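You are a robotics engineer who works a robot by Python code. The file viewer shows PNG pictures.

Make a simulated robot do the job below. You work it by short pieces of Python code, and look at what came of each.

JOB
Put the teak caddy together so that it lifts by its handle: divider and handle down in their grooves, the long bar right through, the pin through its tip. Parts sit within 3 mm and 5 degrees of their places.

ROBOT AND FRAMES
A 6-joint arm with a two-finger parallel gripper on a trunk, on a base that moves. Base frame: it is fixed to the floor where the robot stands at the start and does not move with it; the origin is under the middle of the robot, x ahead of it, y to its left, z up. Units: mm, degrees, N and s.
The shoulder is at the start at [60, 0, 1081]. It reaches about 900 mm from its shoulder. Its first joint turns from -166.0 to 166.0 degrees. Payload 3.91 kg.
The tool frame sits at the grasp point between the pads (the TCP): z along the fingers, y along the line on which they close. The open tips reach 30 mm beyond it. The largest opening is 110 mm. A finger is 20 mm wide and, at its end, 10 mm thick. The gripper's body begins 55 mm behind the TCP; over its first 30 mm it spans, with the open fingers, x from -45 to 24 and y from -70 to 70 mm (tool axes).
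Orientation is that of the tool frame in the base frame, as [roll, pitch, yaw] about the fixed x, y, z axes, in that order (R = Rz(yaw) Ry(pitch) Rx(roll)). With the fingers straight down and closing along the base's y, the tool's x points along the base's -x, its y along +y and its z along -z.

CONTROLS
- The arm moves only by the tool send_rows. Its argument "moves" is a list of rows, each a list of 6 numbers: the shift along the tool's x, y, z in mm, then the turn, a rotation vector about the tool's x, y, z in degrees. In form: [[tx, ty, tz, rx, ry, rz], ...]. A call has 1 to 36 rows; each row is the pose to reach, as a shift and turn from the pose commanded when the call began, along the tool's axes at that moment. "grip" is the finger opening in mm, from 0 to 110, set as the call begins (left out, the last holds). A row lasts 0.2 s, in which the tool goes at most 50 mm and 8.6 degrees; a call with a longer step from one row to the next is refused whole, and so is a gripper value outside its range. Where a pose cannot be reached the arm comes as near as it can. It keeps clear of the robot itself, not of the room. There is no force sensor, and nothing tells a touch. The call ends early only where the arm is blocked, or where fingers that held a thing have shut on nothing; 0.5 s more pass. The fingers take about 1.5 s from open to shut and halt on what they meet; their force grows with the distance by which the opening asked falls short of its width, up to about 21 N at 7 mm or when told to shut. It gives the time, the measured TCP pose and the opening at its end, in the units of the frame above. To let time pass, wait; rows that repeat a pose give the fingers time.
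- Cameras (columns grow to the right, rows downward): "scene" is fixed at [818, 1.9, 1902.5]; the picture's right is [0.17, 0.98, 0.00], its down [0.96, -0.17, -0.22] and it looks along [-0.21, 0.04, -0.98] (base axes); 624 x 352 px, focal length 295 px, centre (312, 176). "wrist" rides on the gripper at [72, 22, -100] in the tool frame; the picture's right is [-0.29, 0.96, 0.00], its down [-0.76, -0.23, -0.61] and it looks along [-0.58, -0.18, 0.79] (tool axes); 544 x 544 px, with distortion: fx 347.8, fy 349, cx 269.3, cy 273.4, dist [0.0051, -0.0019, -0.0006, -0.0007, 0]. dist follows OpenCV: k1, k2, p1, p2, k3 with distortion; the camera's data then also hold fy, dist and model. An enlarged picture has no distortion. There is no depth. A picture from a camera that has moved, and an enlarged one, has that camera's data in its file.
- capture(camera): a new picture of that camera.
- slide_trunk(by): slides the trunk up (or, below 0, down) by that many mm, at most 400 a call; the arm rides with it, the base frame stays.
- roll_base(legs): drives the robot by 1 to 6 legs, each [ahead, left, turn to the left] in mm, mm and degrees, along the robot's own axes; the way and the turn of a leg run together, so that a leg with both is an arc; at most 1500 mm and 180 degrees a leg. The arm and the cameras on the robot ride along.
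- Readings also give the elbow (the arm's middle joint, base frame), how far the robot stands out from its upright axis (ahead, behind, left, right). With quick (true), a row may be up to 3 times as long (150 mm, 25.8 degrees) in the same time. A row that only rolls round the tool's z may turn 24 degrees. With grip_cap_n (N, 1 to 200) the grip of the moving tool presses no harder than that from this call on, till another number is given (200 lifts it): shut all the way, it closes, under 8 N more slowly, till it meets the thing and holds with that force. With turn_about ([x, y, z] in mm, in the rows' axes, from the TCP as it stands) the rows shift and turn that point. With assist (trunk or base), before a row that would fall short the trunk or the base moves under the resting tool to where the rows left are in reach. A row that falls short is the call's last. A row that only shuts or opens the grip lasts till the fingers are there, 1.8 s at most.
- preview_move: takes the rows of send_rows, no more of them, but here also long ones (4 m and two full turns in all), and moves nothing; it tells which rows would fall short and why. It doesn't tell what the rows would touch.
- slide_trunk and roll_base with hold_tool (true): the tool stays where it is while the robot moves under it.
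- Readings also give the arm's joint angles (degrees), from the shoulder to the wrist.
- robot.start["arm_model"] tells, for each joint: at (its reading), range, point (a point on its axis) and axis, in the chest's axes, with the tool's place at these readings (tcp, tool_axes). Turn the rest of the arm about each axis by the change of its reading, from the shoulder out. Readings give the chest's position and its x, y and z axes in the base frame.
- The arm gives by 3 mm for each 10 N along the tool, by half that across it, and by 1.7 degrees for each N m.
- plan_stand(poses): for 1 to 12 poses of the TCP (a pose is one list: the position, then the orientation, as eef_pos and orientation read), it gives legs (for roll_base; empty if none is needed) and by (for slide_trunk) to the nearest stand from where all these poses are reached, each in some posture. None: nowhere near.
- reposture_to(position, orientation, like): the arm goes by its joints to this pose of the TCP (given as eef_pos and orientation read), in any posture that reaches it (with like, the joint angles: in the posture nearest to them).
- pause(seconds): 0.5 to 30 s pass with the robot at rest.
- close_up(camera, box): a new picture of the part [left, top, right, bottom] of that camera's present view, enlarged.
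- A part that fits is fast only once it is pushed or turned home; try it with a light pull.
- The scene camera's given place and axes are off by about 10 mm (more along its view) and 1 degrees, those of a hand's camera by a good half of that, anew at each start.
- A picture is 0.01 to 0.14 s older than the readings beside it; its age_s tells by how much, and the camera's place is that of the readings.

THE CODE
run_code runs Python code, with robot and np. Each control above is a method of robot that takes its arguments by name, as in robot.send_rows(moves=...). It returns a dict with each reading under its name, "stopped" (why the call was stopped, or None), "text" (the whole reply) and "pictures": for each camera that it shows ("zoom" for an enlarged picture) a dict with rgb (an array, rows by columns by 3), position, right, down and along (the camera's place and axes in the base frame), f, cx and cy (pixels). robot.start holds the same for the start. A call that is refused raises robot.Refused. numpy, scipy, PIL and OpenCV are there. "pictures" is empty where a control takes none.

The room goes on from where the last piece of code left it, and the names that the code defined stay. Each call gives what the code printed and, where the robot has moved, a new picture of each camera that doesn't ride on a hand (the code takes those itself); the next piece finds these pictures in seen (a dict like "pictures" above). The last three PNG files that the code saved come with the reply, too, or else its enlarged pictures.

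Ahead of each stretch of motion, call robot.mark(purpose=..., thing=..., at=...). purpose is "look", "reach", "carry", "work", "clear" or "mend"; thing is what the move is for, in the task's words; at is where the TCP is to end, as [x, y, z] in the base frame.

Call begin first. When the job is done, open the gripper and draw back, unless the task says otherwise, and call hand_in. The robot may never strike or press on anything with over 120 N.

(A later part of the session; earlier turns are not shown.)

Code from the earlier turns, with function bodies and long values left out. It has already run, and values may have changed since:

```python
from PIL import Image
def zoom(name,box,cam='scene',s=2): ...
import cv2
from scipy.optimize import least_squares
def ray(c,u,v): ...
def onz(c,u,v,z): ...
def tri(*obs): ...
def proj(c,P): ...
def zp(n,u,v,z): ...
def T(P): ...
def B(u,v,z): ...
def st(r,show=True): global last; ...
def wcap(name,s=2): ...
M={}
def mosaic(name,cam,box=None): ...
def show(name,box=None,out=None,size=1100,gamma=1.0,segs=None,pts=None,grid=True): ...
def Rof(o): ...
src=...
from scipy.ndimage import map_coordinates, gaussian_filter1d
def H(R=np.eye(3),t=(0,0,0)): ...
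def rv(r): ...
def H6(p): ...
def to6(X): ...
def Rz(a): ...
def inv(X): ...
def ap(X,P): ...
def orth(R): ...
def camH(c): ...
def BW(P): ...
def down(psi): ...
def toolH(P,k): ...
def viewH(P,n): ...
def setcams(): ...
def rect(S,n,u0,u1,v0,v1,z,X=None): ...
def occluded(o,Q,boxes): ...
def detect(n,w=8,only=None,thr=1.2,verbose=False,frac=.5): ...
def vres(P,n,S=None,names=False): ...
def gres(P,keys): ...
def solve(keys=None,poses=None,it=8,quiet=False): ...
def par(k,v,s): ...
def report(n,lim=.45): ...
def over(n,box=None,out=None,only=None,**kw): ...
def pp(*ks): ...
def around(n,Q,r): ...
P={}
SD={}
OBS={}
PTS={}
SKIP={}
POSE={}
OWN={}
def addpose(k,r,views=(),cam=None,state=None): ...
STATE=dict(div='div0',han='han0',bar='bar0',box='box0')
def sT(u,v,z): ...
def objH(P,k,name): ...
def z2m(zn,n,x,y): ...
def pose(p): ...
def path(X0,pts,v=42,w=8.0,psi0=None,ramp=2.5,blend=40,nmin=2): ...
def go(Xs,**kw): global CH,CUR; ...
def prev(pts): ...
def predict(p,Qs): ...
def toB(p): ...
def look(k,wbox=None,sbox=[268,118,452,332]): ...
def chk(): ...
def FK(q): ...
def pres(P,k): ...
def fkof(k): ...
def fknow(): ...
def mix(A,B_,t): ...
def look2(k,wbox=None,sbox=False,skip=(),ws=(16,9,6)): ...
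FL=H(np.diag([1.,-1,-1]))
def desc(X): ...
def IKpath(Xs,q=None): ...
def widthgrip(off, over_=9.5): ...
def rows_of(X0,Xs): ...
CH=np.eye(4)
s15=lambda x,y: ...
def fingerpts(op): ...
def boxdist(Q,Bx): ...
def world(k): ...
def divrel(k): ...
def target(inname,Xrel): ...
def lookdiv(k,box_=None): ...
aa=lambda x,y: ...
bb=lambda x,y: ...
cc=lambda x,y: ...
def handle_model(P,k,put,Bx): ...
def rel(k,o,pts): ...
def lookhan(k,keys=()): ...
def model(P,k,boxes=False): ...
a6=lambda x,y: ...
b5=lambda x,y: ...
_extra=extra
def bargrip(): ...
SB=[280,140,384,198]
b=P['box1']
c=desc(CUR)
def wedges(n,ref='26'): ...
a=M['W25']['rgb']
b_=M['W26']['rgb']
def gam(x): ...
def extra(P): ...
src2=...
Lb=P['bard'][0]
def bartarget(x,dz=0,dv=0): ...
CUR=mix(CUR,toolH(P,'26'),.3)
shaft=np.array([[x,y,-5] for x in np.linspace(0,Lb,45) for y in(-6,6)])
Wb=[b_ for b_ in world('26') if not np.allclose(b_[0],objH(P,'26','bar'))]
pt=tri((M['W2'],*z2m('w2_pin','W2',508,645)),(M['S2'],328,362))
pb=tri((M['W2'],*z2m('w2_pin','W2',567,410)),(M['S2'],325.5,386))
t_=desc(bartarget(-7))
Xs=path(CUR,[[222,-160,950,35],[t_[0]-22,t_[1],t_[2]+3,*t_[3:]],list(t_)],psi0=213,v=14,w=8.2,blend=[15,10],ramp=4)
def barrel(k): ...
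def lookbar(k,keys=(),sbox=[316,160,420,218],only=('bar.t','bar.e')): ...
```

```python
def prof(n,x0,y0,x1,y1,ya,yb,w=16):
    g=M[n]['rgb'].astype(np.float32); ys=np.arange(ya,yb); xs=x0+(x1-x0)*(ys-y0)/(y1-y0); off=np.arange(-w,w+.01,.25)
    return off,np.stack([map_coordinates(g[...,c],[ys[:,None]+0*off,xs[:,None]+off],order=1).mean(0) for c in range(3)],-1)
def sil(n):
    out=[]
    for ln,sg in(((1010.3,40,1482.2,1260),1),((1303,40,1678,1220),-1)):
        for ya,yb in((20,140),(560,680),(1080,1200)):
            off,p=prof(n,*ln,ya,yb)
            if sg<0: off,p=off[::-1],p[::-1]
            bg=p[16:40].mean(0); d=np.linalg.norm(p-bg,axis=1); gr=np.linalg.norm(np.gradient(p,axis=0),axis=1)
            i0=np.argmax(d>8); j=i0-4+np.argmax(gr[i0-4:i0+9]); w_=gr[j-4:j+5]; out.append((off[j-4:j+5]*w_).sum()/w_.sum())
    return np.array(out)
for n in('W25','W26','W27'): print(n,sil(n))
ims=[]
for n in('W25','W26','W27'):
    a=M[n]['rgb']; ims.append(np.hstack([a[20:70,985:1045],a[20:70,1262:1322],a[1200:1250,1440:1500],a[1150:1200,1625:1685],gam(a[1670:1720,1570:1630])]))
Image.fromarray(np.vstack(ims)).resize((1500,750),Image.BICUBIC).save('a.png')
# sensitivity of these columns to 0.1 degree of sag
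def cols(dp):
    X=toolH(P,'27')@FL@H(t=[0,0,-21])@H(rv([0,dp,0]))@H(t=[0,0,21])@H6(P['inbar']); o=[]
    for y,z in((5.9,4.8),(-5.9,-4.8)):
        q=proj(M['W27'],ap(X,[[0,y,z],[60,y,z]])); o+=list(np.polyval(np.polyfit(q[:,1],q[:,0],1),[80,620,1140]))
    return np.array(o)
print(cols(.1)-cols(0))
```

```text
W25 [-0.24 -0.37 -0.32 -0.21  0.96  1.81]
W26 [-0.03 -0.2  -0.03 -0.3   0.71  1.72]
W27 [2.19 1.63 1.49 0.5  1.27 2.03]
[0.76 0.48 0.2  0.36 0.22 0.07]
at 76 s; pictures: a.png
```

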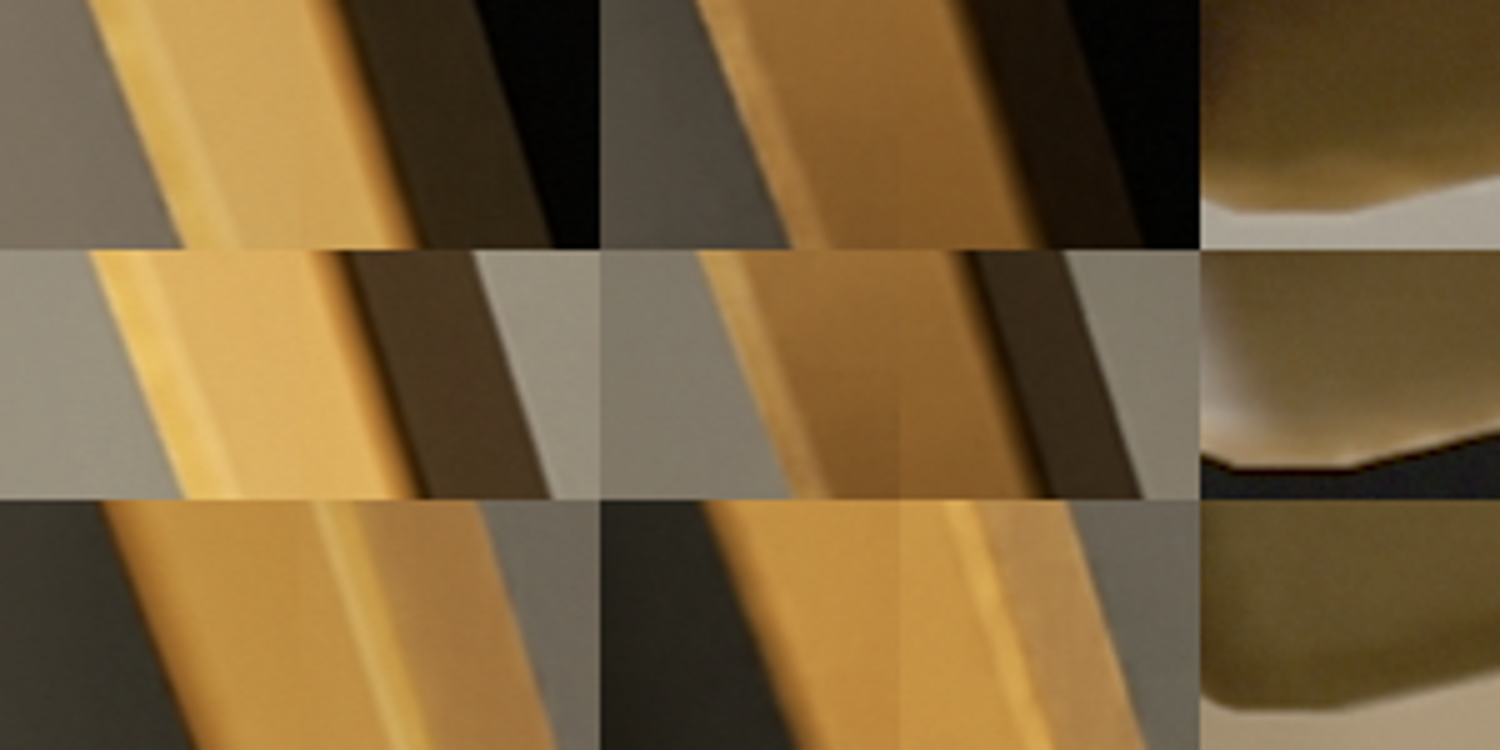

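```python
def sagged(dp): return to6(H(t=[0,0,-21])@H(rv([0,dp,0]))@H(t=[0,0,21])@H6(P['inbar']))
par('inbar2',sagged(.14),1e-3); POSE['27']['state']['bar']='inbar2'; STATE['bar']='inbar2'
for k in [k for k in OBS['W27'] if k.startswith(('bar','f.'))]: OBS['W27'].pop(k)
PTS['S27']=[('xbar.hole',0,(622.5/2-.5,513/2-.5),.25)]
solve(); par('inbar2',sagged(.14),1e-3); q=barrel('27'); report('S27',.1); pp('inbar','hole','box1')
ks=[k for k in POSE if int(k)>=7]
def fitX0():
    ks=[k for k in POSE if int(k)>=7]
    f=lambda x:np.concatenate([to6(inv(toolH(P,'6')@H6(x)@POSE[k]['chain'])@toolH(P,k))*[1,1,1,4,4,4] for k in ks])
    return toolH(P,'6')@H6(least_squares(f,np.zeros(6)).x)
X0=fitX0(); pq=None
for k in ks:
    C=X0@POSE[k]['chain']; qq=IKpath([C,toolH(P,k)],POSE[k]['joints'])[:,[0,1,3,4,5,6]]
    print(k,'err',(desc(toolH(P,k))-desc(C)+180)%360-180,'jerr',qq[1]-qq[0],'dq',None if pq is None else (qq[0]-pq).round(1)); pq=qq[0]
```

```text
solve n 2502 median|r| 0.36 rms 0.73
tool [ 211.69 -159.    908.51    0.13   -0.25   -0.02] aim [ 213.36 -158.82  909.66   -0.14    0.01   -0.16] 
 tip [-8.73  0.79 -2.23] head [-226.62   -0.2    -1.15] sd [0.14 0.2  0.27 0.04 0.05 0.04]
S27 2 edges; bad: {'bar.t1': [0.02, -0.19]} {('xbar.hole', 0): [0.15, 0.17]}
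inbar [ 13.17  -0.09 -21.59  -0.01   0.16   0.14] +- [0.15 0.07 0.25 0.19 0.09 0.06]
hole [31.72 43.19] +- [0.19 0.2 ]
box1 [ 548.32 -158.91  850.6    -0.     -0.      0.01] +- [0.19 0.12 0.01 0.01 0.01 0.02]
7 err [ 2.45 -0.93 -0.09  0.11  0.17  0.15] jerr [-0.28  0.23 -0.46 -0.17  0.36  0.24] dq None
8 err [ 0.71  0.92 -0.5   0.11 -0.02  0.08] jerr [-0.08 -0.18  0.47 -0.07 -0.32 -0.03] dq [ 0.2 -0.6  1.2  0.  -1.  -0. ]
9 err [-1.61 -0.62 -0.05  0.09 -0.17  0.09] jerr [ 0.01  0.1  -0.31  0.03  0.08  0.04] dq [ 57.3  -3.7  75.9 110.7   8.9   2.2]
10 err [-0.52 -0.05 -0.87 -0.26  0.17  0.23] jerr [-0.03  0.05 -0.03  0.19 -0.16  0.08] dq [ 0.4  2.8 -1.1 -0.4  1.  -1.5]
11 err [-0.14 -0.58 -1.11  0.01 -0.1   0.2 ] jerr [-0.09  0.13  0.05 -0.17 -0.37  0.2 ] dq [ -33.4  -32.8  -12.5 -113.6  -40.2  148.3]
13 err [ 2.04 -0.44 -0.68  0.2  -0.09 -0.17] jerr [-0.18  0.12 -0.06  0.21 -0.17 -0.17] dq [-42.8   2.3  -6.7   0.    4.6  42.5]
14 err [-0.42  0.03  0.25 -0.   -0.02 -0.33] jerr [ 0.2  -0.07  0.07  0.43 -0.08 -0.49] dq [-0.   0.5  0.1 -0.3 -0.6  0.5]
15 err [ 0.29 -0.37 -0.1  -0.03 -0.08  0.14] jerr [-0.1   0.04 -0.04 -0.2  -0.05  0.26] dq [-0.2  1.  -0.1 -0.3 -0.9  0.4]
16 err [-0.36  0.66  2.01  0.   -0.14  0.07] jerr [-0.01 -0.37  0.25 -0.15 -0.    0.12] dq [ 0.1  5.7  0.5  0.1 -6.2 -0.1]
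17 err [ 0.08 -0.39  2.33 -0.16 -0.08  0.02] jerr [-0.01 -0.11 -0.24 -0.04  0.27  0.18] dq [ -1.9  -5.1 -30.    0.   35.2   1.6]
18 err [-0.94 -1.96 -0.35 -0.36 -0.21  0.11] jerr [ 0.07  0.26 -0.45 -0.15  0.01  0.32] dq [  0.1  26.1 -28.6   0.1   2.5  -0.3]
19 err [ 0.6  -0.49  0.13  0.17  0.2   0.15] jerr [-0.08  0.32 -0.66 -0.1   0.56 -0.08] dq [ 0.  -2.4 -2.5  0.2  5.1 -0.1]
20 err [-0.3   0.52 -0.55 -0.16  0.15 -0.  ] jerr [0.04 0.05 0.04 0.03 0.06 0.11] dq [  5.1 -34.1  58.5   0.  -25.2 -95.2]
21 err [ 0.15 -0.02 -0.68 -0.18  0.16 -0.  ] jerr [-0.01  0.14 -0.09  0.03  0.11  0.18] dq [-0.   0.9  0.5  0.  -1.4  0. ]
22 err [ 0.06  0.66  0.79 -0.24  0.07  0.  ] jerr [-0.01 -0.13  0.05  0.01  0.16  0.25] dq [ 0.1  4.6  2.   0.  -6.5 -0.1]
23 err [-0.67  0.32  0.32  0.06  0.31  0.12] jerr [ 0.    0.06 -0.19 -0.27  0.4   0.13] dq [  23.3    9.5   -6.3    1.4   -1.2 -147. ]
24 err [ 0.21  0.71 -0.16 -0.01 -0.05  0.02] jerr [-0.   -0.07  0.21 -0.   -0.19  0.02] dq [-0.   4.2  0.3  0.3 -4.6 -0.2]
25 err [-0.75  0.44  0.39  0.04 -0.06  0.06] jerr [ 0.08 -0.1   0.1  -0.06 -0.08 -0.08] dq [ 0.  0. -0. -0.  0. -0.]
26 err [ 0.79  1.19 -0.26  0.02  0.09  0.15] jerr [-0.13 -0.1   0.26 -0.22 -0.11  0.25] dq [-0.5 -7.   0.6 -1.6  5.   1.7]
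27 err [-1.68  0.39 -0.81  0.24 -0.2   0.22] jerr [ 0.15  0.04  0.11 -0.09 -0.43 -0.33] dq [ 17.    9.4 -12.1   0.2   2.9 195.9]
at 76 s; pictures: none, as the robot has not moved
```

```python
def shift(steps):
    c=desc(CUR); return [pose(c+np.r_[s,[0]*(6-len(s))]) for s in steps]
r=go(shift([[1.5,-.2,.8],[3.5,-.4,1.5],[5.2,-.4,1.7]]))
def lookbar(k,sbox=[316,160,420,218],only=('bar.t1','bar.e'),sag=None):
    look(k,sbox=sbox); SKIP['W'+k]=('f.','div.n','div.f','div.m','div.w','han.w','bar')
    d=sil('W'+k)-sil('W27'); sn=cols(.1)-cols(0); ds=.1*(d@sn)/(sn@sn); print('silhouettes',d,'extra sag',round(ds,3))
    par('inbar'+k,sagged(.14+(ds if sag is None else sag)),1e-3); OWN['inbar'+k]=[k]; POSE[k]['state']['bar']=STATE['bar']='inbar'+k
    POSE[k]['H0']=fknow(); setcams()
    for w in(30,16,8): detect('W'+k,w); solve(['tool'+k],[k],quiet=True)
    if only: detect('S'+k,3,only=only); solve(['tool'+k],[k],quiet=True); report('S'+k,.3)
    report('W'+k,.3); return barrel(k)
q=lookbar('28'); over('S28',around('S28',[451,-159,893],60),'a',size=960,gamma=.7)
```

```text
3 rows; aim [ 218.56 -159.22  911.36   -0.14    0.01   -0.16] read [ 217.64 -159.3   910.59    0.19   -0.2    -0.  ] {'stopped': None, 'clock': 76.5, 'opening': 22.8, 'joint angles': [31.8, 52.2, 0.0, 75.6, 0.2, 52.0, 57.1], "joints allow a turn about the tool's z of": [110.0, -230.0], 'trunk travel left (down, up)': [-521.0, 69.0]}
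silhouettes [0.24 0.23 0.04 0.03 0.02 0.  ] extra sag 0.03
S28 2 edges; bad: {} {}
W28 6 edges; bad: {} {}
tool [ 218.08 -159.42  911.01    0.18   -0.23   -0.01] aim [ 218.56 -159.22  911.36   -0.14    0.01   -0.16] 
 tip [-2.35  0.59  0.11] head [-220.24   -0.6     1.34] sd [0.1  0.16 0.2  0.04 0.05 0.03]
at 76 s; pictures: scene, a.png
```

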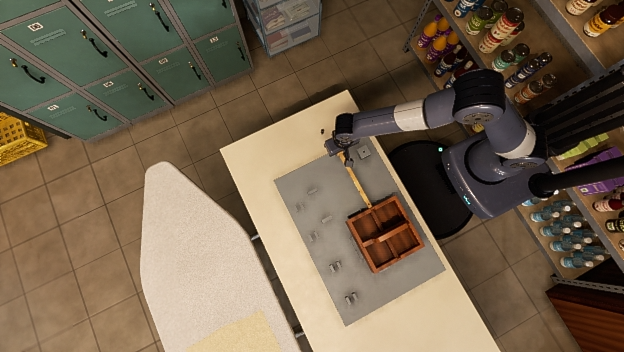

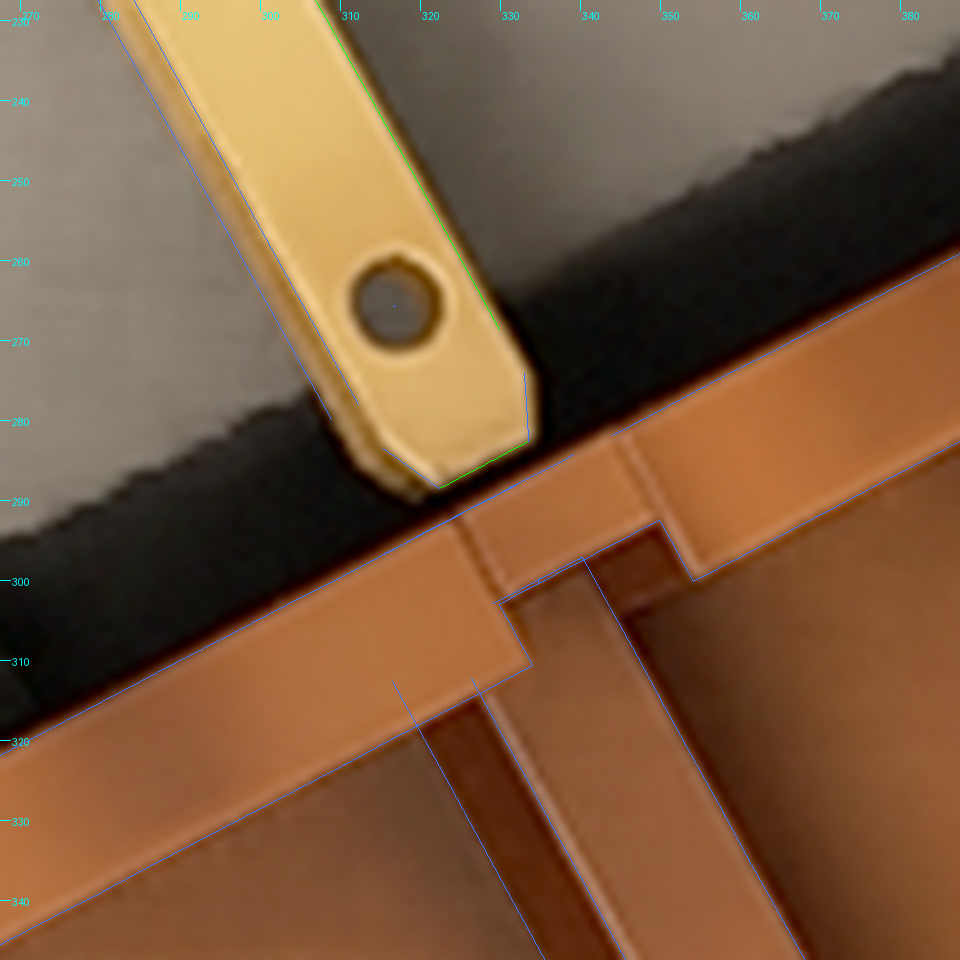

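```python
r=go(shift([[2,-.1,0],[4,-.2,0],[5.6,-.2,0]]))
q=lookbar('29',only=('bar.t1',)); over('S29',around('S29',[451,-159,893],60),'a',size=960,gamma=.7)
```

```text
3 rows; aim [ 224.16 -159.42  911.36   -0.14    0.01   -0.16] read [ 223.49 -159.73  911.69   -0.31    0.1    -0.1 ] {'stopped': None, 'clock': 78.2, 'opening': 22.8, 'joint angles': [31.3, 51.8, 0.0, 76.1, 0.1, 52.1, 58.1], "joints allow a turn about the tool's z of": [110.0, -230.0], 'trunk travel left (down, up)': [-521.0, 69.0]}
silhouettes [2.48 1.7  0.56 1.02 0.69 0.23] extra sag 0.325
S29 1 edges; bad: {} {}
W29 6 edges; bad: {} {}
tool [ 223.18 -159.11  912.12   -0.29   -0.02   -0.07] aim [ 224.16 -159.42  911.36   -0.14    0.01   -0.16] 
 tip [ 2.77 -0.91  0.3 ] head [-215.12   -0.32    2.4 ] sd [0.12 0.17 0.23 0.04 0.05 0.04]
at 78 s; pictures: scene, a.png
```

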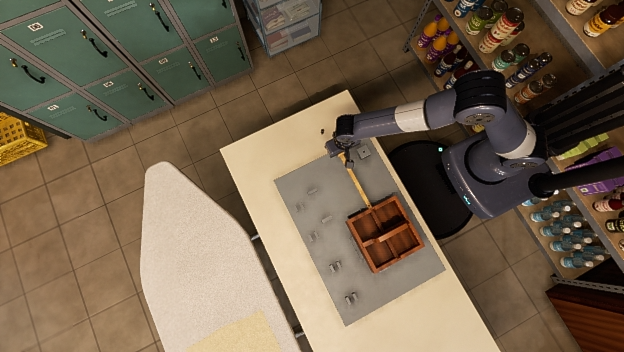

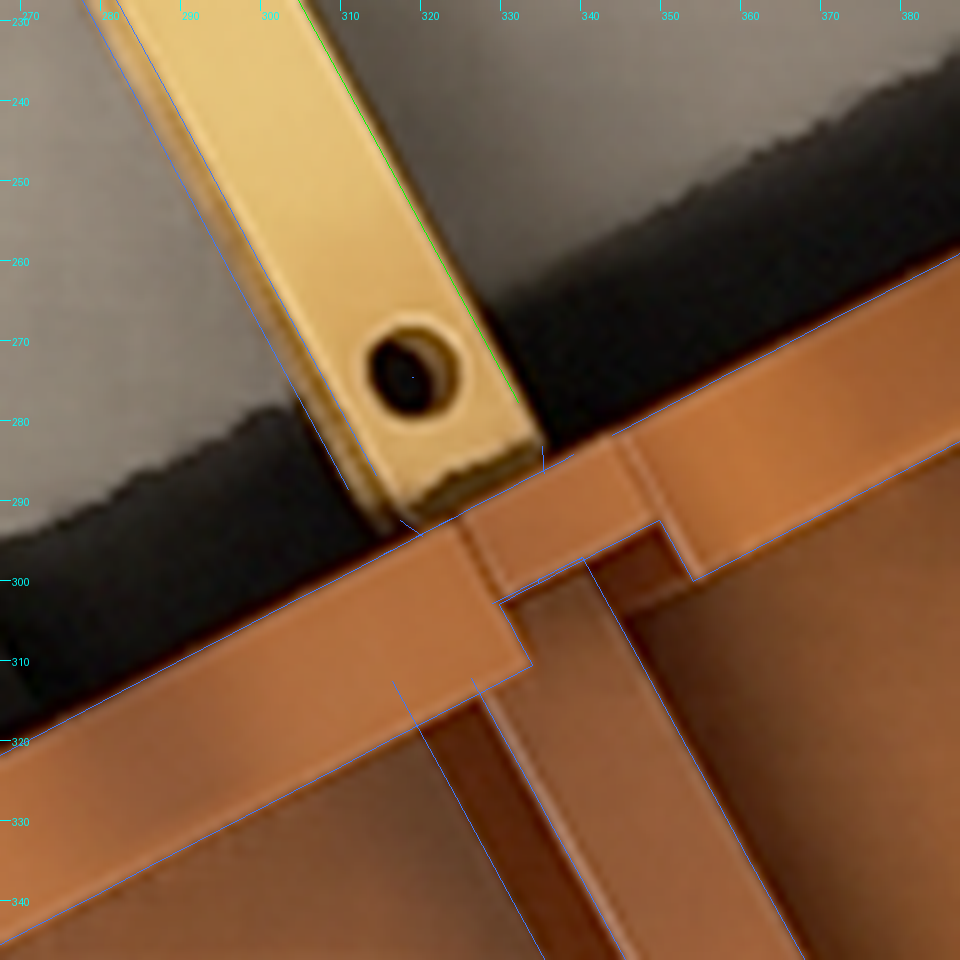

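```python
def cmdnow(): return fitX0()@CH
def bartarget(x,dz=0,dv=0,pitch=0): return target(STATE['bar'],H(t=[-P['boxd'][0]+x,dv,P['hole'].mean()+dz])@H(rv([0,pitch,0]))@H(t=[-P['bard'][0],0,0]))
C=cmdnow(); print('cmd',desc(C)); CUR=mix(C,toolH(P,'29'),.25)
pts=[list(desc(bartarget(12,0,0,.3))),list(desc(bartarget(30,-.15,0,.08))),list(desc(bartarget(85,-.15,.1,.06)))]; print(np.array(pts))
r=go(path(CUR,pts,v=10,ramp=3,blend=4))
q=lookbar('30',sbox=[330,180,434,238],only=None); over('S30',size=1248,gamma=.7); over('W30',size=1230,gamma=.7)
```

```text
cmd [ 224.1  -159.91  911.16   -0.12   -0.06   -0.22]
[[ 232.31 -158.83  910.81   -0.13    0.01   -0.32]
 [ 250.22 -158.83  909.77   -0.13    0.01   -0.54]
 [ 305.21 -158.72  909.69   -0.13    0.01   -0.56]]
11 rows; aim [ 305.21 -158.72  909.69   -0.13    0.01   -0.56] read [ 305.46 -159.57  907.99   -0.11    0.2    -0.6 ] {'stopped': None, 'clock': 81.2, 'opening': 22.8, 'joint angles': [23.0, 48.1, 0.0, 84.7, 0.8, 47.5, 65.6], "joints allow a turn about the tool's z of": [100.0, -230.0], 'trunk travel left (down, up)': [-521.0, 69.0]}
silhouettes [ 0.23  0.25  0.02 -1.01 -0.73 -0.28] extra sag -0.024
W30 3 edges; bad: {} {}
tool [ 305.67 -159.78  908.9    -0.06    0.12   -0.61] aim [ 305.21 -158.72  909.69   -0.13    0.01   -0.56] 
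 tip [85.48 -0.62  0.66] head [-132.42   -0.9    -0.62] sd [0.25 0.29 0.3  0.05 0.05 0.05]
at 81 s; pictures: scene, S30.png, W30.png
```

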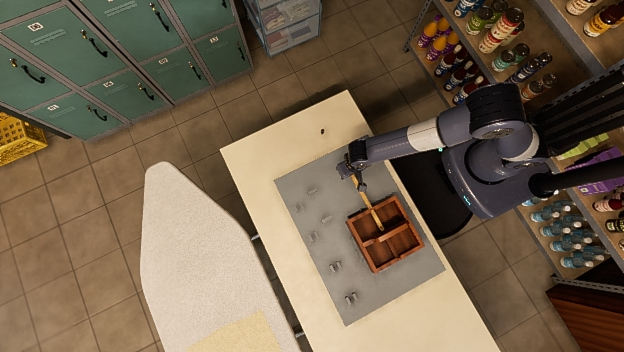

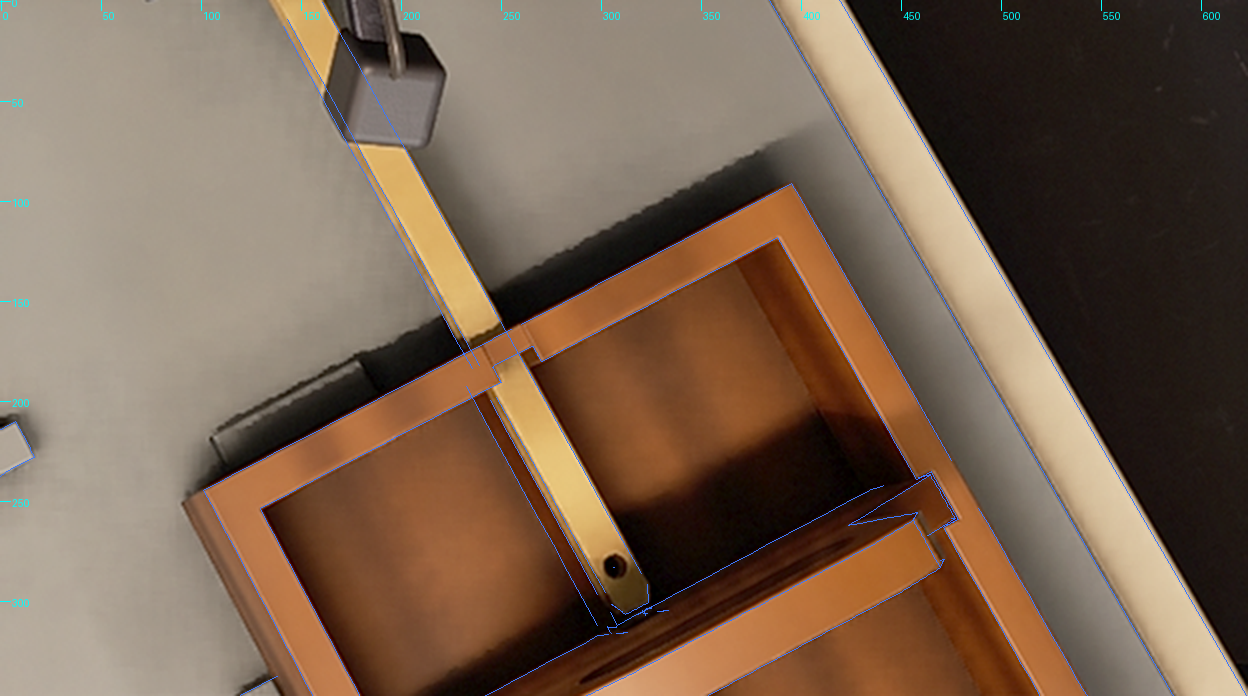

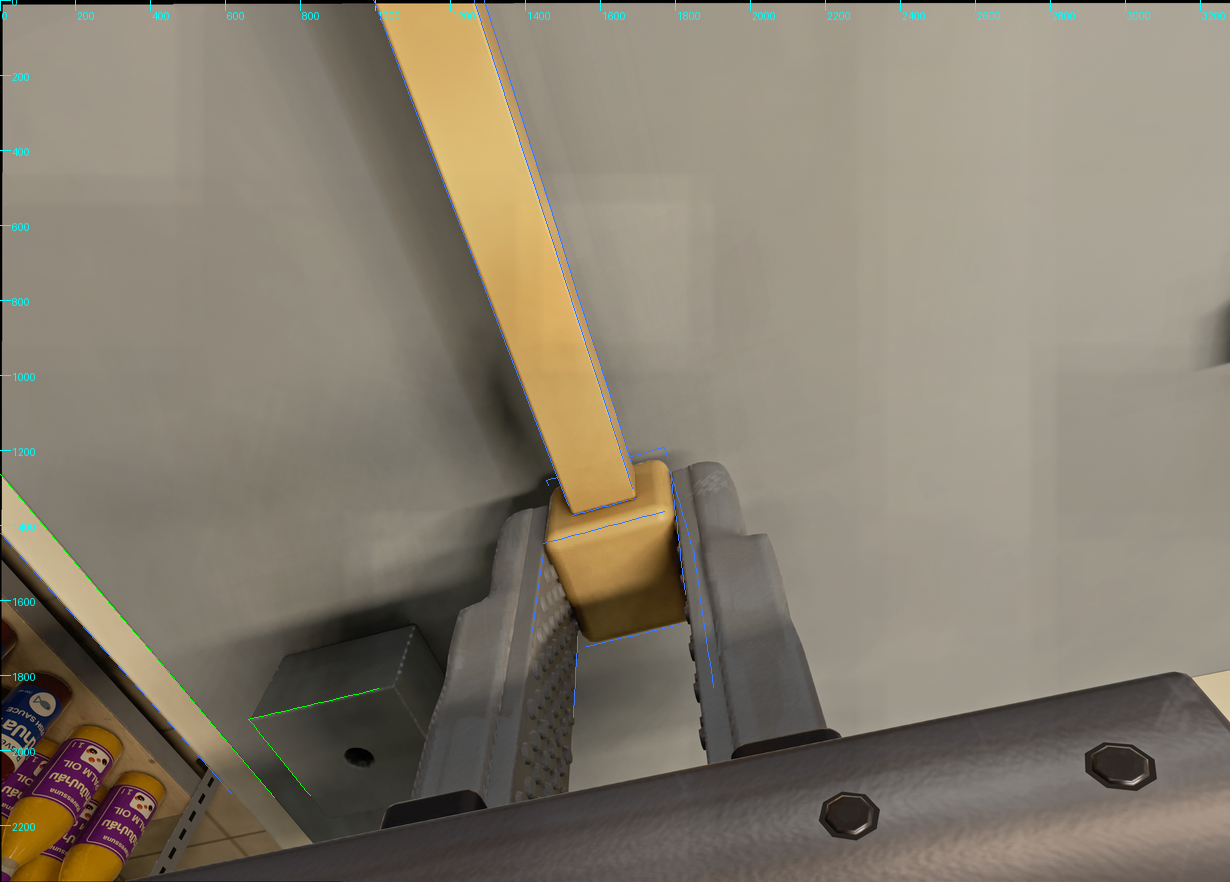

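```python
def sagged(dp,dy=0): return to6(H(t=[0,0,-21])@H(rv([0,dp,dy]))@H(t=[0,0,21])@H6(P['inbar']))
def cols(dp,dy=0):
    X=toolH(P,'27')@FL@H6(sagged(dp,dy)); o=[]
    for y,z in((5.9,4.8),(-5.9,-4.8)):
        q=proj(M['W27'],ap(X,[[0,y,z],[60,y,z]])); o+=list(np.polyval(np.polyfit(q[:,1],q[:,0],1),[80,620,1140]))
    return np.array(o)
def refit(k,use=None):
    d=sil('W'+k)-sil('W27'); A=np.stack([cols(.1)-cols(0),cols(0,.1)-cols(0)],1)*10; s=np.linalg.lstsq(A,d,rcond=None)[0]; print('silhouettes',d,'sag,yaw',s.round(3).tolist())
    if use is not None: s=use
    par('inbar'+k,sagged(.14+s[0],s[1]),1e-3); OWN['inbar'+k]=[k]; POSE[k]['state']['bar']=STATE['bar']='inbar'+k
def lookbar(k,sbox=[330,190,434,248],use=None,keys=()):
    look(k,sbox=sbox); SKIP['W'+k]=('f.','div.n','div.f','div.m','div.w','han.w','bar'); refit(k,use)
    POSE[k]['H0']=fknow(); setcams()
    for w in(30,16,8): detect('W'+k,w); solve(['tool'+k,*keys],[k],quiet=True)
    report('W'+k,.3); return barrel(k)
refit('30'); q=barrel('30')
r=go(shift([[1.5,.4,.5],[3.5,.6,.7],[6,.6,.7],[8,.6,.7]]))
q=lookbar('31'); over('S31',size=1248,gamma=.6)
```

```text
silhouettes [ 0.23  0.25  0.02 -1.01 -0.73 -0.28] sag,yaw [0.419, 0.087]
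tool [ 305.67 -159.78  908.9    -0.06    0.12   -0.61] aim [ 305.21 -158.72  909.69   -0.13    0.01   -0.56] 
 tip [85.48 -0.26 -1.13] head [-132.42   -0.88   -0.72] sd [0.25 0.29 0.3  0.05 0.05 0.05]
4 rows; aim [ 313.21 -158.12  910.39   -0.13    0.01   -0.56] read [ 312.03 -158.13  910.59   -0.31    0.1    -0.5 ] {'stopped': None, 'clock': 82.3, 'opening': 22.8, 'joint angles': [22.2, 47.5, 0.0, 85.6, 0.6, 47.1, 66.8], "joints allow a turn about the tool's z of": [100.0, -240.0], 'trunk travel left (down, up)': [-521.0, 69.0]}
silhouettes [ 0.43  0.28  0.05 -1.   -0.54 -0.25] sag,yaw [0.434, 0.086]
W31 3 edges; bad: {} {}
tool [ 313.03 -159.02  910.4    -0.3     0.04   -0.47] aim [ 313.21 -158.12  910.39   -0.13    0.01   -0.56] 
 tip [92.78 -0.52 -0.25] head [-125.12   -0.21    0.74] sd [0.26 0.28 0.3  0.05 0.05 0.05]
at 82 s; pictures: scene, S31.png
```

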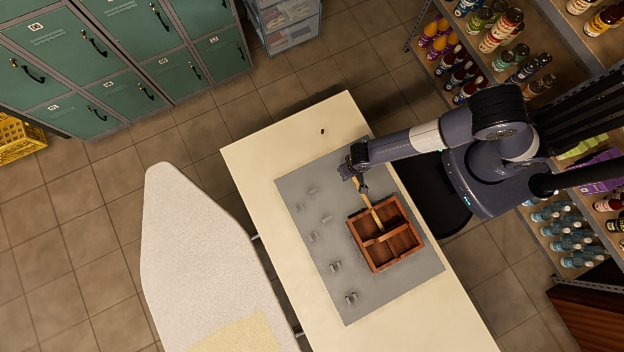

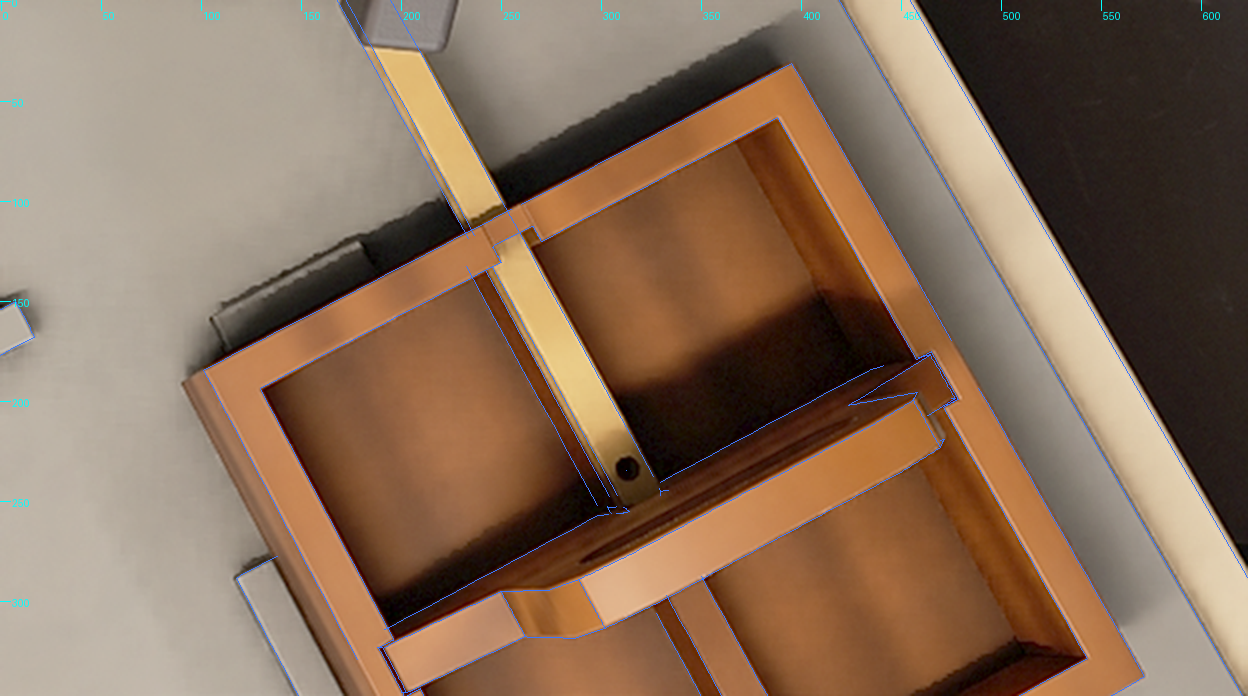

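```python
c=desc(CUR)
r=go(path(CUR,[[c[0]+16,c[1],c[2]-.2,*c[3:]],[c[0]+88.5,c[1]-.3,c[2]-.45,c[3],c[4],c[5]-.06]],v=11,ramp=3,blend=4))
q=lookbar('32',sbox=[340,222,444,280]); over('S32',size=1248,gamma=.6); over('W32',size=1230,gamma=.7)
```

```text
11 rows; aim [ 401.71 -158.42  909.94   -0.13    0.01   -0.62] read [ 401.58 -156.96  910.09   -0.31   -0.3    -0.7 ] {'stopped': None, 'clock': 85.0, 'opening': 22.8, 'joint angles': [11.8, 44.5, 0.0, 92.1, 1.2, 43.3, 76.7], "joints allow a turn about the tool's z of": [90.0, -250.0], 'trunk travel left (down, up)': [-521.0, 69.0]}
Traceback (most recent call last):
  File "code65", line 4, in <module>
    q=lookbar('32',sbox=[340,222,444,280]); over('S32',size=1248,gamma=.6); over('W32',size=1230,gamma=.7)
  File "code64", line 13, in lookbar
    look(k,sbox=sbox); SKIP['W'+k]=('f.','div.n','div.f','div.m','div.w','han.w','bar'); refit(k,use)
                                                                                         ~~~~~^^^^^^^
  File "code64", line 9, in refit
    d=sil('W'+k)-sil('W27'); A=np.stack([cols(.1)-cols(0),cols(0,.1)-cols(0)],1)*10; s=np.linalg.lstsq(A,d,rcond=None)[0]; print('silhouettes',d,'sag,yaw',s.round(3).tolist())
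      ~~~^^^^^^^
  File "code59", line 12, in sil
    i0=np.argmax(d>8); j=i0-4+np.argmax(gr[i0-4:i0+9]); w_=gr[j-4:j+5]; out.append((off[j-4:j+5]*w_).sum()/w_.sum())
                              ~~~~~~~~~^^^^^^^^^^^^^^^
ValueError: attempt to get argmax of an empty sequence
at 85 s; pictures: scene, 1216_zoom.png, 1217_zoom.png, 1218_zoom.png
```

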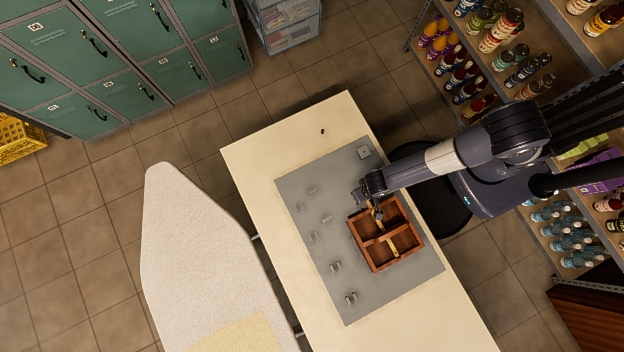

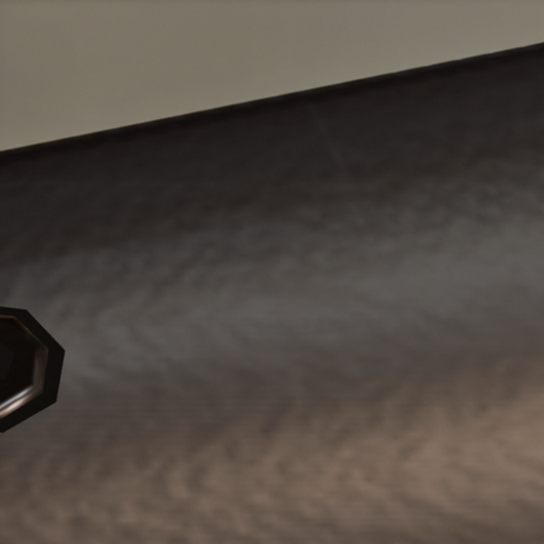

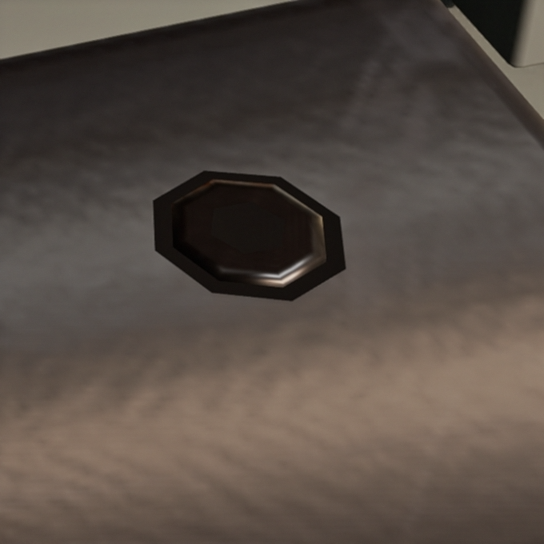

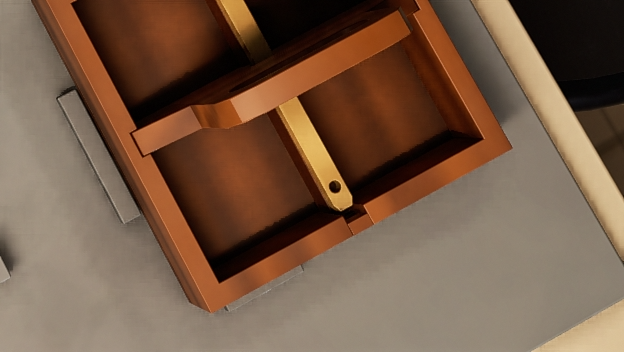

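```python
def fitbar(k):
    par('inbar'+k,P['inbar31'],[.5,.1,.1,.1,.15,.15]); OWN['inbar'+k]=[k]; POSE[k]['state']['bar']=STATE['bar']='inbar'+k
    par('box'+k,P['box1'],[2,2,.01,.01,.01,1]); POSE[k]['state']['box']=STATE['box']='box'+k
    SKIP['W'+k]=('f.','div','han.w'); POSE[k]['H0']=fknow(); setcams(); ks=['tool'+k,'inbar'+k,'box'+k]
    for w in(24,12,7):
        detect('W'+k,w); detect('S'+k,3,only=('bar.t','bar.e','box.ov0','box.iv0','box.ou1','box.iu1','box.ov1b','box.iv1b')); solve(ks,[k],quiet=True)
    report('W'+k,.3); report('S'+k,.35); pp('box1','box'+k,'inbar'+k); return barrel(k)
q=fitbar('32'); over('S32',around('S32',[635,-159,893],70),'a',size=980,gamma=.6); over('W32',size=1230,gamma=.7)
```

```text
W32 11 edges; bad: {} {}
S32 13 edges; bad: {} {}
box1 [ 548.32 -158.91  850.6    -0.     -0.      0.01] +- [0.19 0.12 0.01 0.01 0.01 0.02]
box32 [ 548.54 -158.39  850.6    -0.     -0.     -0.18] +- [0.08 0.06 0.01 0.01 0.01 0.04]
inbar32 [ 13.41  -0.19 -21.74  -0.01   0.67   0.27] +- [0.21 0.06 0.1  0.1  0.14 0.06]
tool [ 401.9  -157.46  909.77   -0.27   -0.29   -0.72] aim [ 401.71 -158.42  909.94   -0.13    0.01   -0.62] 
 tip [181.77   0.85   0.34] head [-36.13   0.15   0.15] sd [0.1  0.15 0.25 0.05 0.05 0.04]
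at 85 s; pictures: a.png, W32.png
```

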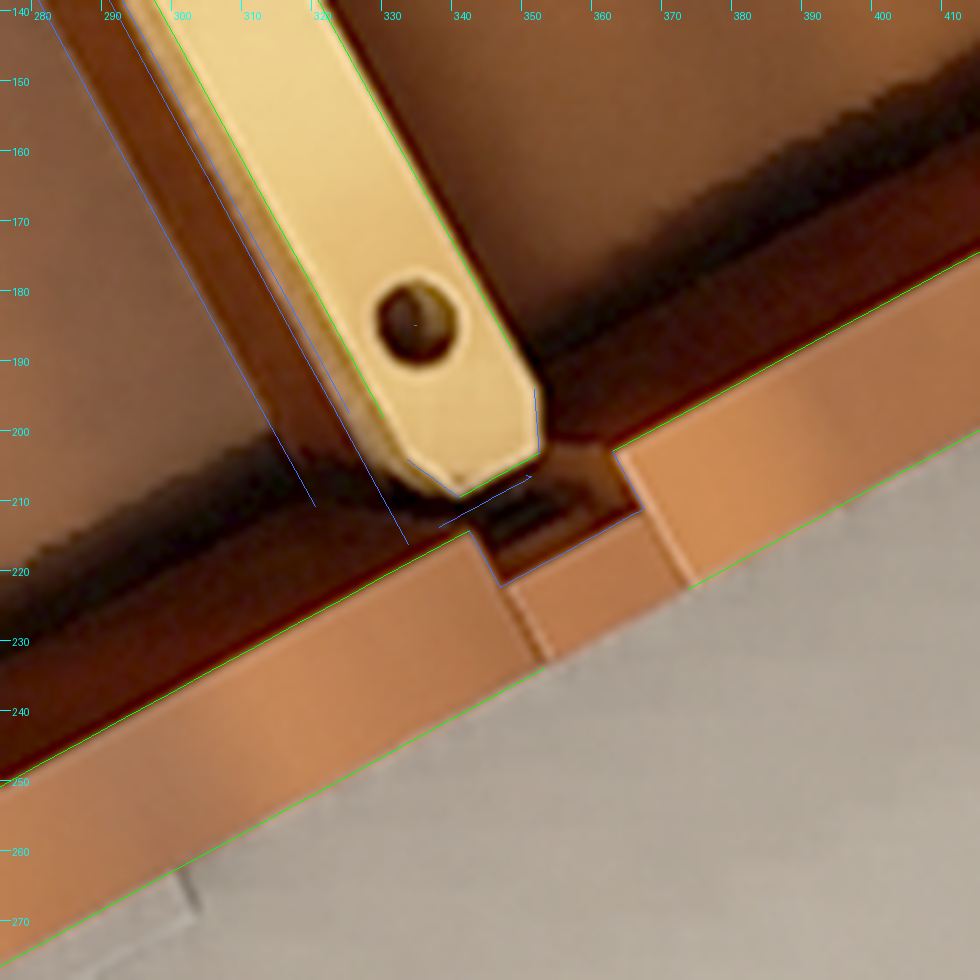

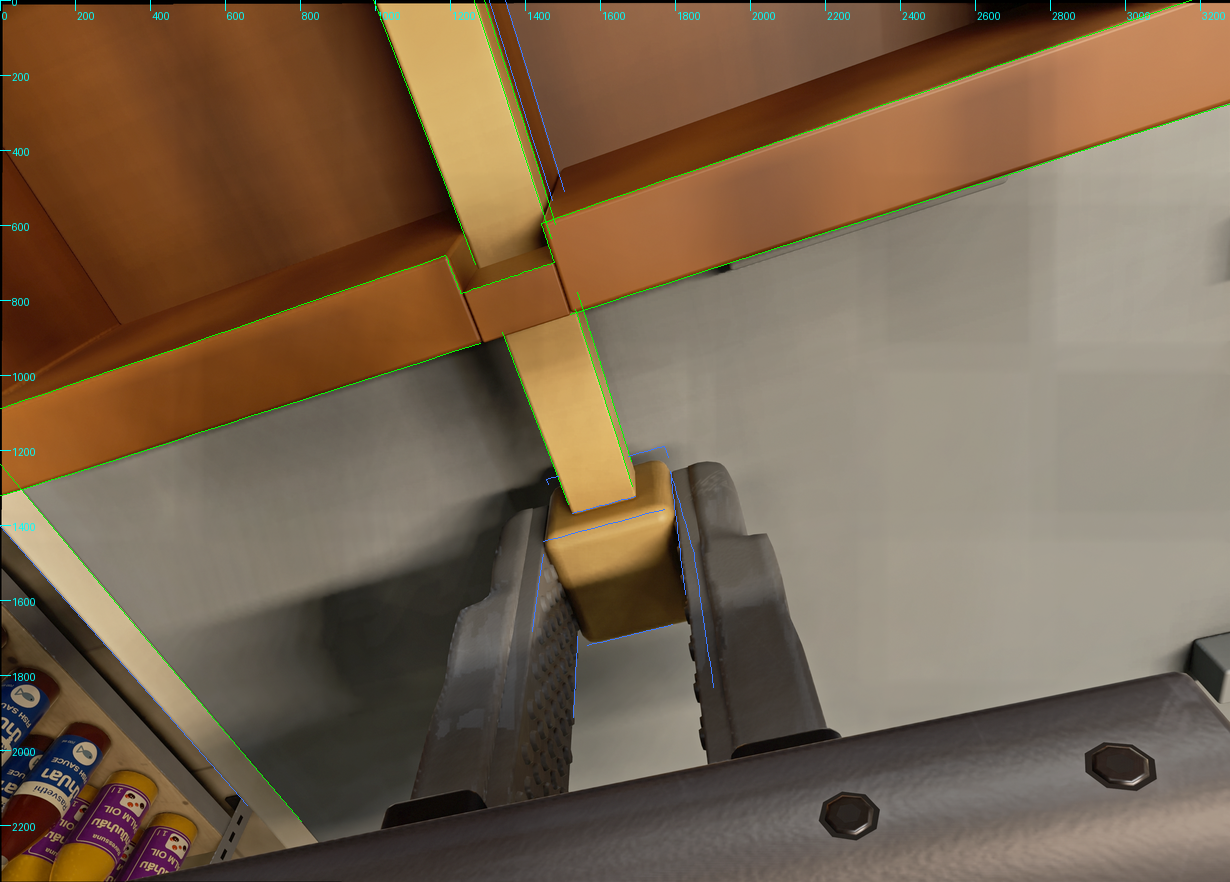

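```python
def intool(n,u,v,ax,val):
    X=inv(toolH(P,M[n]['pose'])); o,d=ray(M[n],u,v); o=ap(X,o); d=X[:3,:3]@d; return o+d*(val-o[ax])/d[ax]
for (u,v),y in[((1025,277),38),((1107,278),40),((1104,345),38),((1018,345),36),((1014,378),12),((1099,384),14),((1132,295),25)]: print(intool('S10',u/2,v/2,1,y))
for (u,v) in[(972,1060),(1012,1130),(1103,1131),(1125,1058)]: print(intool('S13',u/2,v/2,2,-105),intool('S13',u/2,v/2,2,-125))
r=go(shift([[1.5,-.3,0],[4,-.6,-.05],[6.5,-.6,-.1],[8.5,-.6,-.1]]))
look('33',sbox=[340,222,444,280]); q=fitbar('33'); over('S33',around('S33',[635,-159,893],70),'a',size=980,gamma=.6)
```

```text
[  62.79   38.   -111.86]
[  74.52   40.   -131.38]
[  91.22   38.   -121.22]
[  79.29   36.   -100.53]
[  84.03   12.   -102.31]
[  97.63   14.   -122.32]
[  80.18   25.   -140.43]
[  73.37   36.64 -105.  ] [  68.86   41.52 -125.  ]
[  91.04   36.47 -105.  ] [  86.12   41.36 -125.  ]
[ 101.05   17.67 -105.  ] [  95.9    22.99 -125.  ]
[  89.57    4.45 -105.  ] [  84.69   10.08 -125.  ]
4 rows; aim [ 410.21 -159.02  909.84   -0.13    0.01   -0.62] read [ 410.51 -158.91  909.49   -0.11   -0.1    -0.6 ] {'stopped': None, 'clock': 86.1, 'opening': 22.8, 'joint angles': [10.7, 44.5, 0.0, 92.1, 1.1, 43.4, 77.8], "joints allow a turn about the tool's z of": [90.0, -250.0], 'trunk travel left (down, up)': [-521.0, 69.0]}
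W33 12 edges; bad: {} {}
S33 12 edges; bad: {} {}
box1 [ 548.32 -158.91  850.6    -0.     -0.      0.01] +- [0.19 0.12 0.01 0.01 0.01 0.02]
box33 [ 548.52 -158.43  850.6    -0.     -0.     -0.14] +- [0.08 0.06 0.01 0.01 0.01 0.04]
inbar33 [ 13.18  -0.19 -21.74  -0.01   0.7    0.22] +- [0.5  0.06 0.1  0.1  0.15 0.06]
tool [ 410.68 -158.04  909.59   -0.13   -0.12   -0.66] aim [ 410.21 -159.02  909.84   -0.13    0.01   -0.62] 
 tip [190.3    0.68  -0.22] head [-27.6   -0.2   -0.05] sd [0.1  0.12 0.14 0.04 0.05 0.04]
at 86 s; pictures: scene, a.png
```

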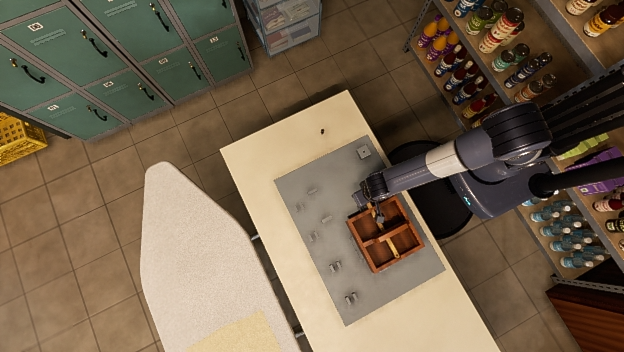

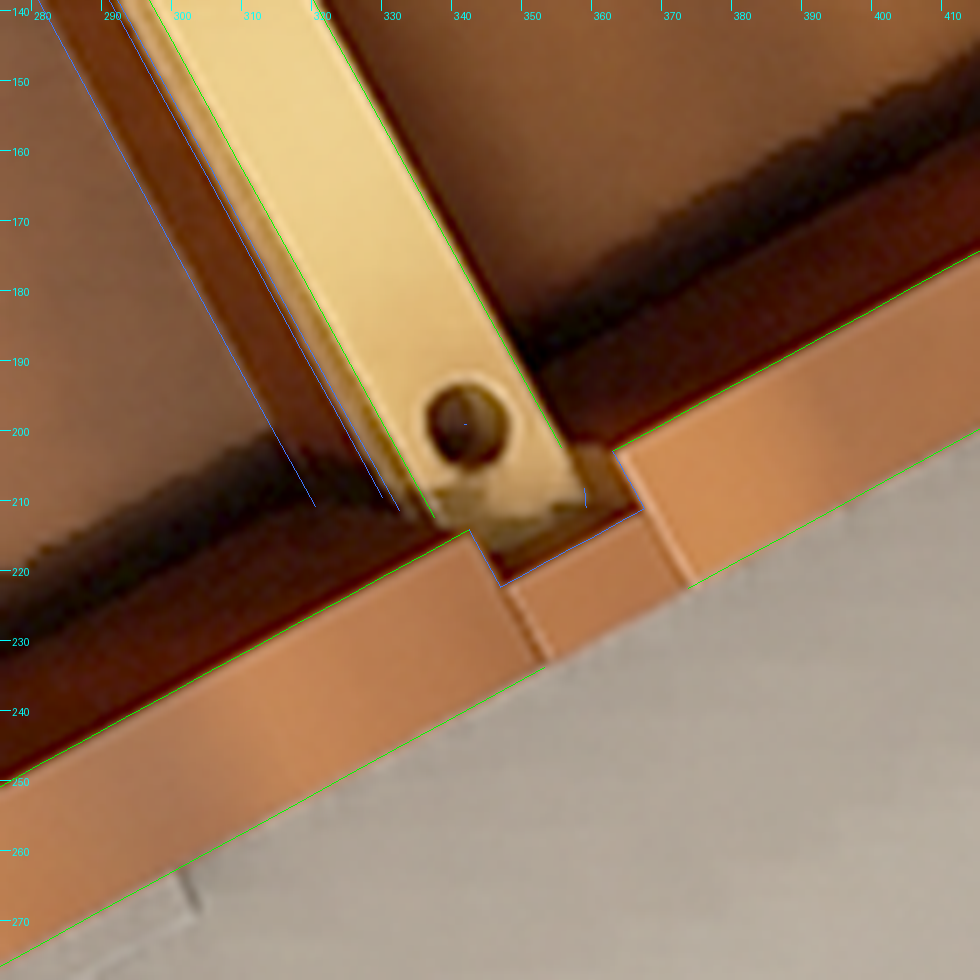

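```python
c=desc(CUR); robot.mark(purpose='work',thing='long bar',at=toB([c[0]+28,c[1],c[2]]))
r=go(path(CUR,[[c[0]+28.3,c[1],c[2],*c[3:]]],v=7,ramp=2.5))
look('34',sbox=[340,222,444,280]); q=fitbar('34'); over('S34',around('S34',[650,-159,893],70),'a',size=980,gamma=.6); over('W34',size=1230,gamma=.6)
```

```text
7 rows; aim [ 438.51 -159.02  909.84   -0.13    0.01   -0.62] read [ 437.67 -157.86  909.19   -0.01   -0.     -0.6 ] {'stopped': None, 'clock': 87.8, 'opening': 22.8, 'joint angles': [7.2, 44.2, 0.0, 92.9, 1.1, 43.0, 81.1], "joints allow a turn about the tool's z of": [90.0, -250.0], 'trunk travel left (down, up)': [-521.0, 69.0]}
W34 15 edges; bad: {} {}
S34 13 edges; bad: {} {}
box1 [ 548.32 -158.91  850.6    -0.     -0.      0.01] +- [0.19 0.12 0.01 0.01 0.01 0.02]
box34 [ 548.49 -158.5   850.6    -0.     -0.     -0.08] +- [0.07 0.06 0.01 0.01 0.01 0.04]
inbar34 [ 13.34  -0.16 -21.73  -0.01   0.73   0.14] +- [0.2  0.07 0.1  0.1  0.14 0.07]
tool [ 437.25 -158.67  909.83    0.03   -0.07   -0.65] aim [ 438.51 -159.02  909.84   -0.13    0.01   -0.62] 
 tip [217.06   0.44  -0.08] head [-0.84 -0.5   0.2 ] sd [0.09 0.11 0.11 0.04 0.05 0.04]
at 88 s; pictures: scene, a.png, W34.png
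```

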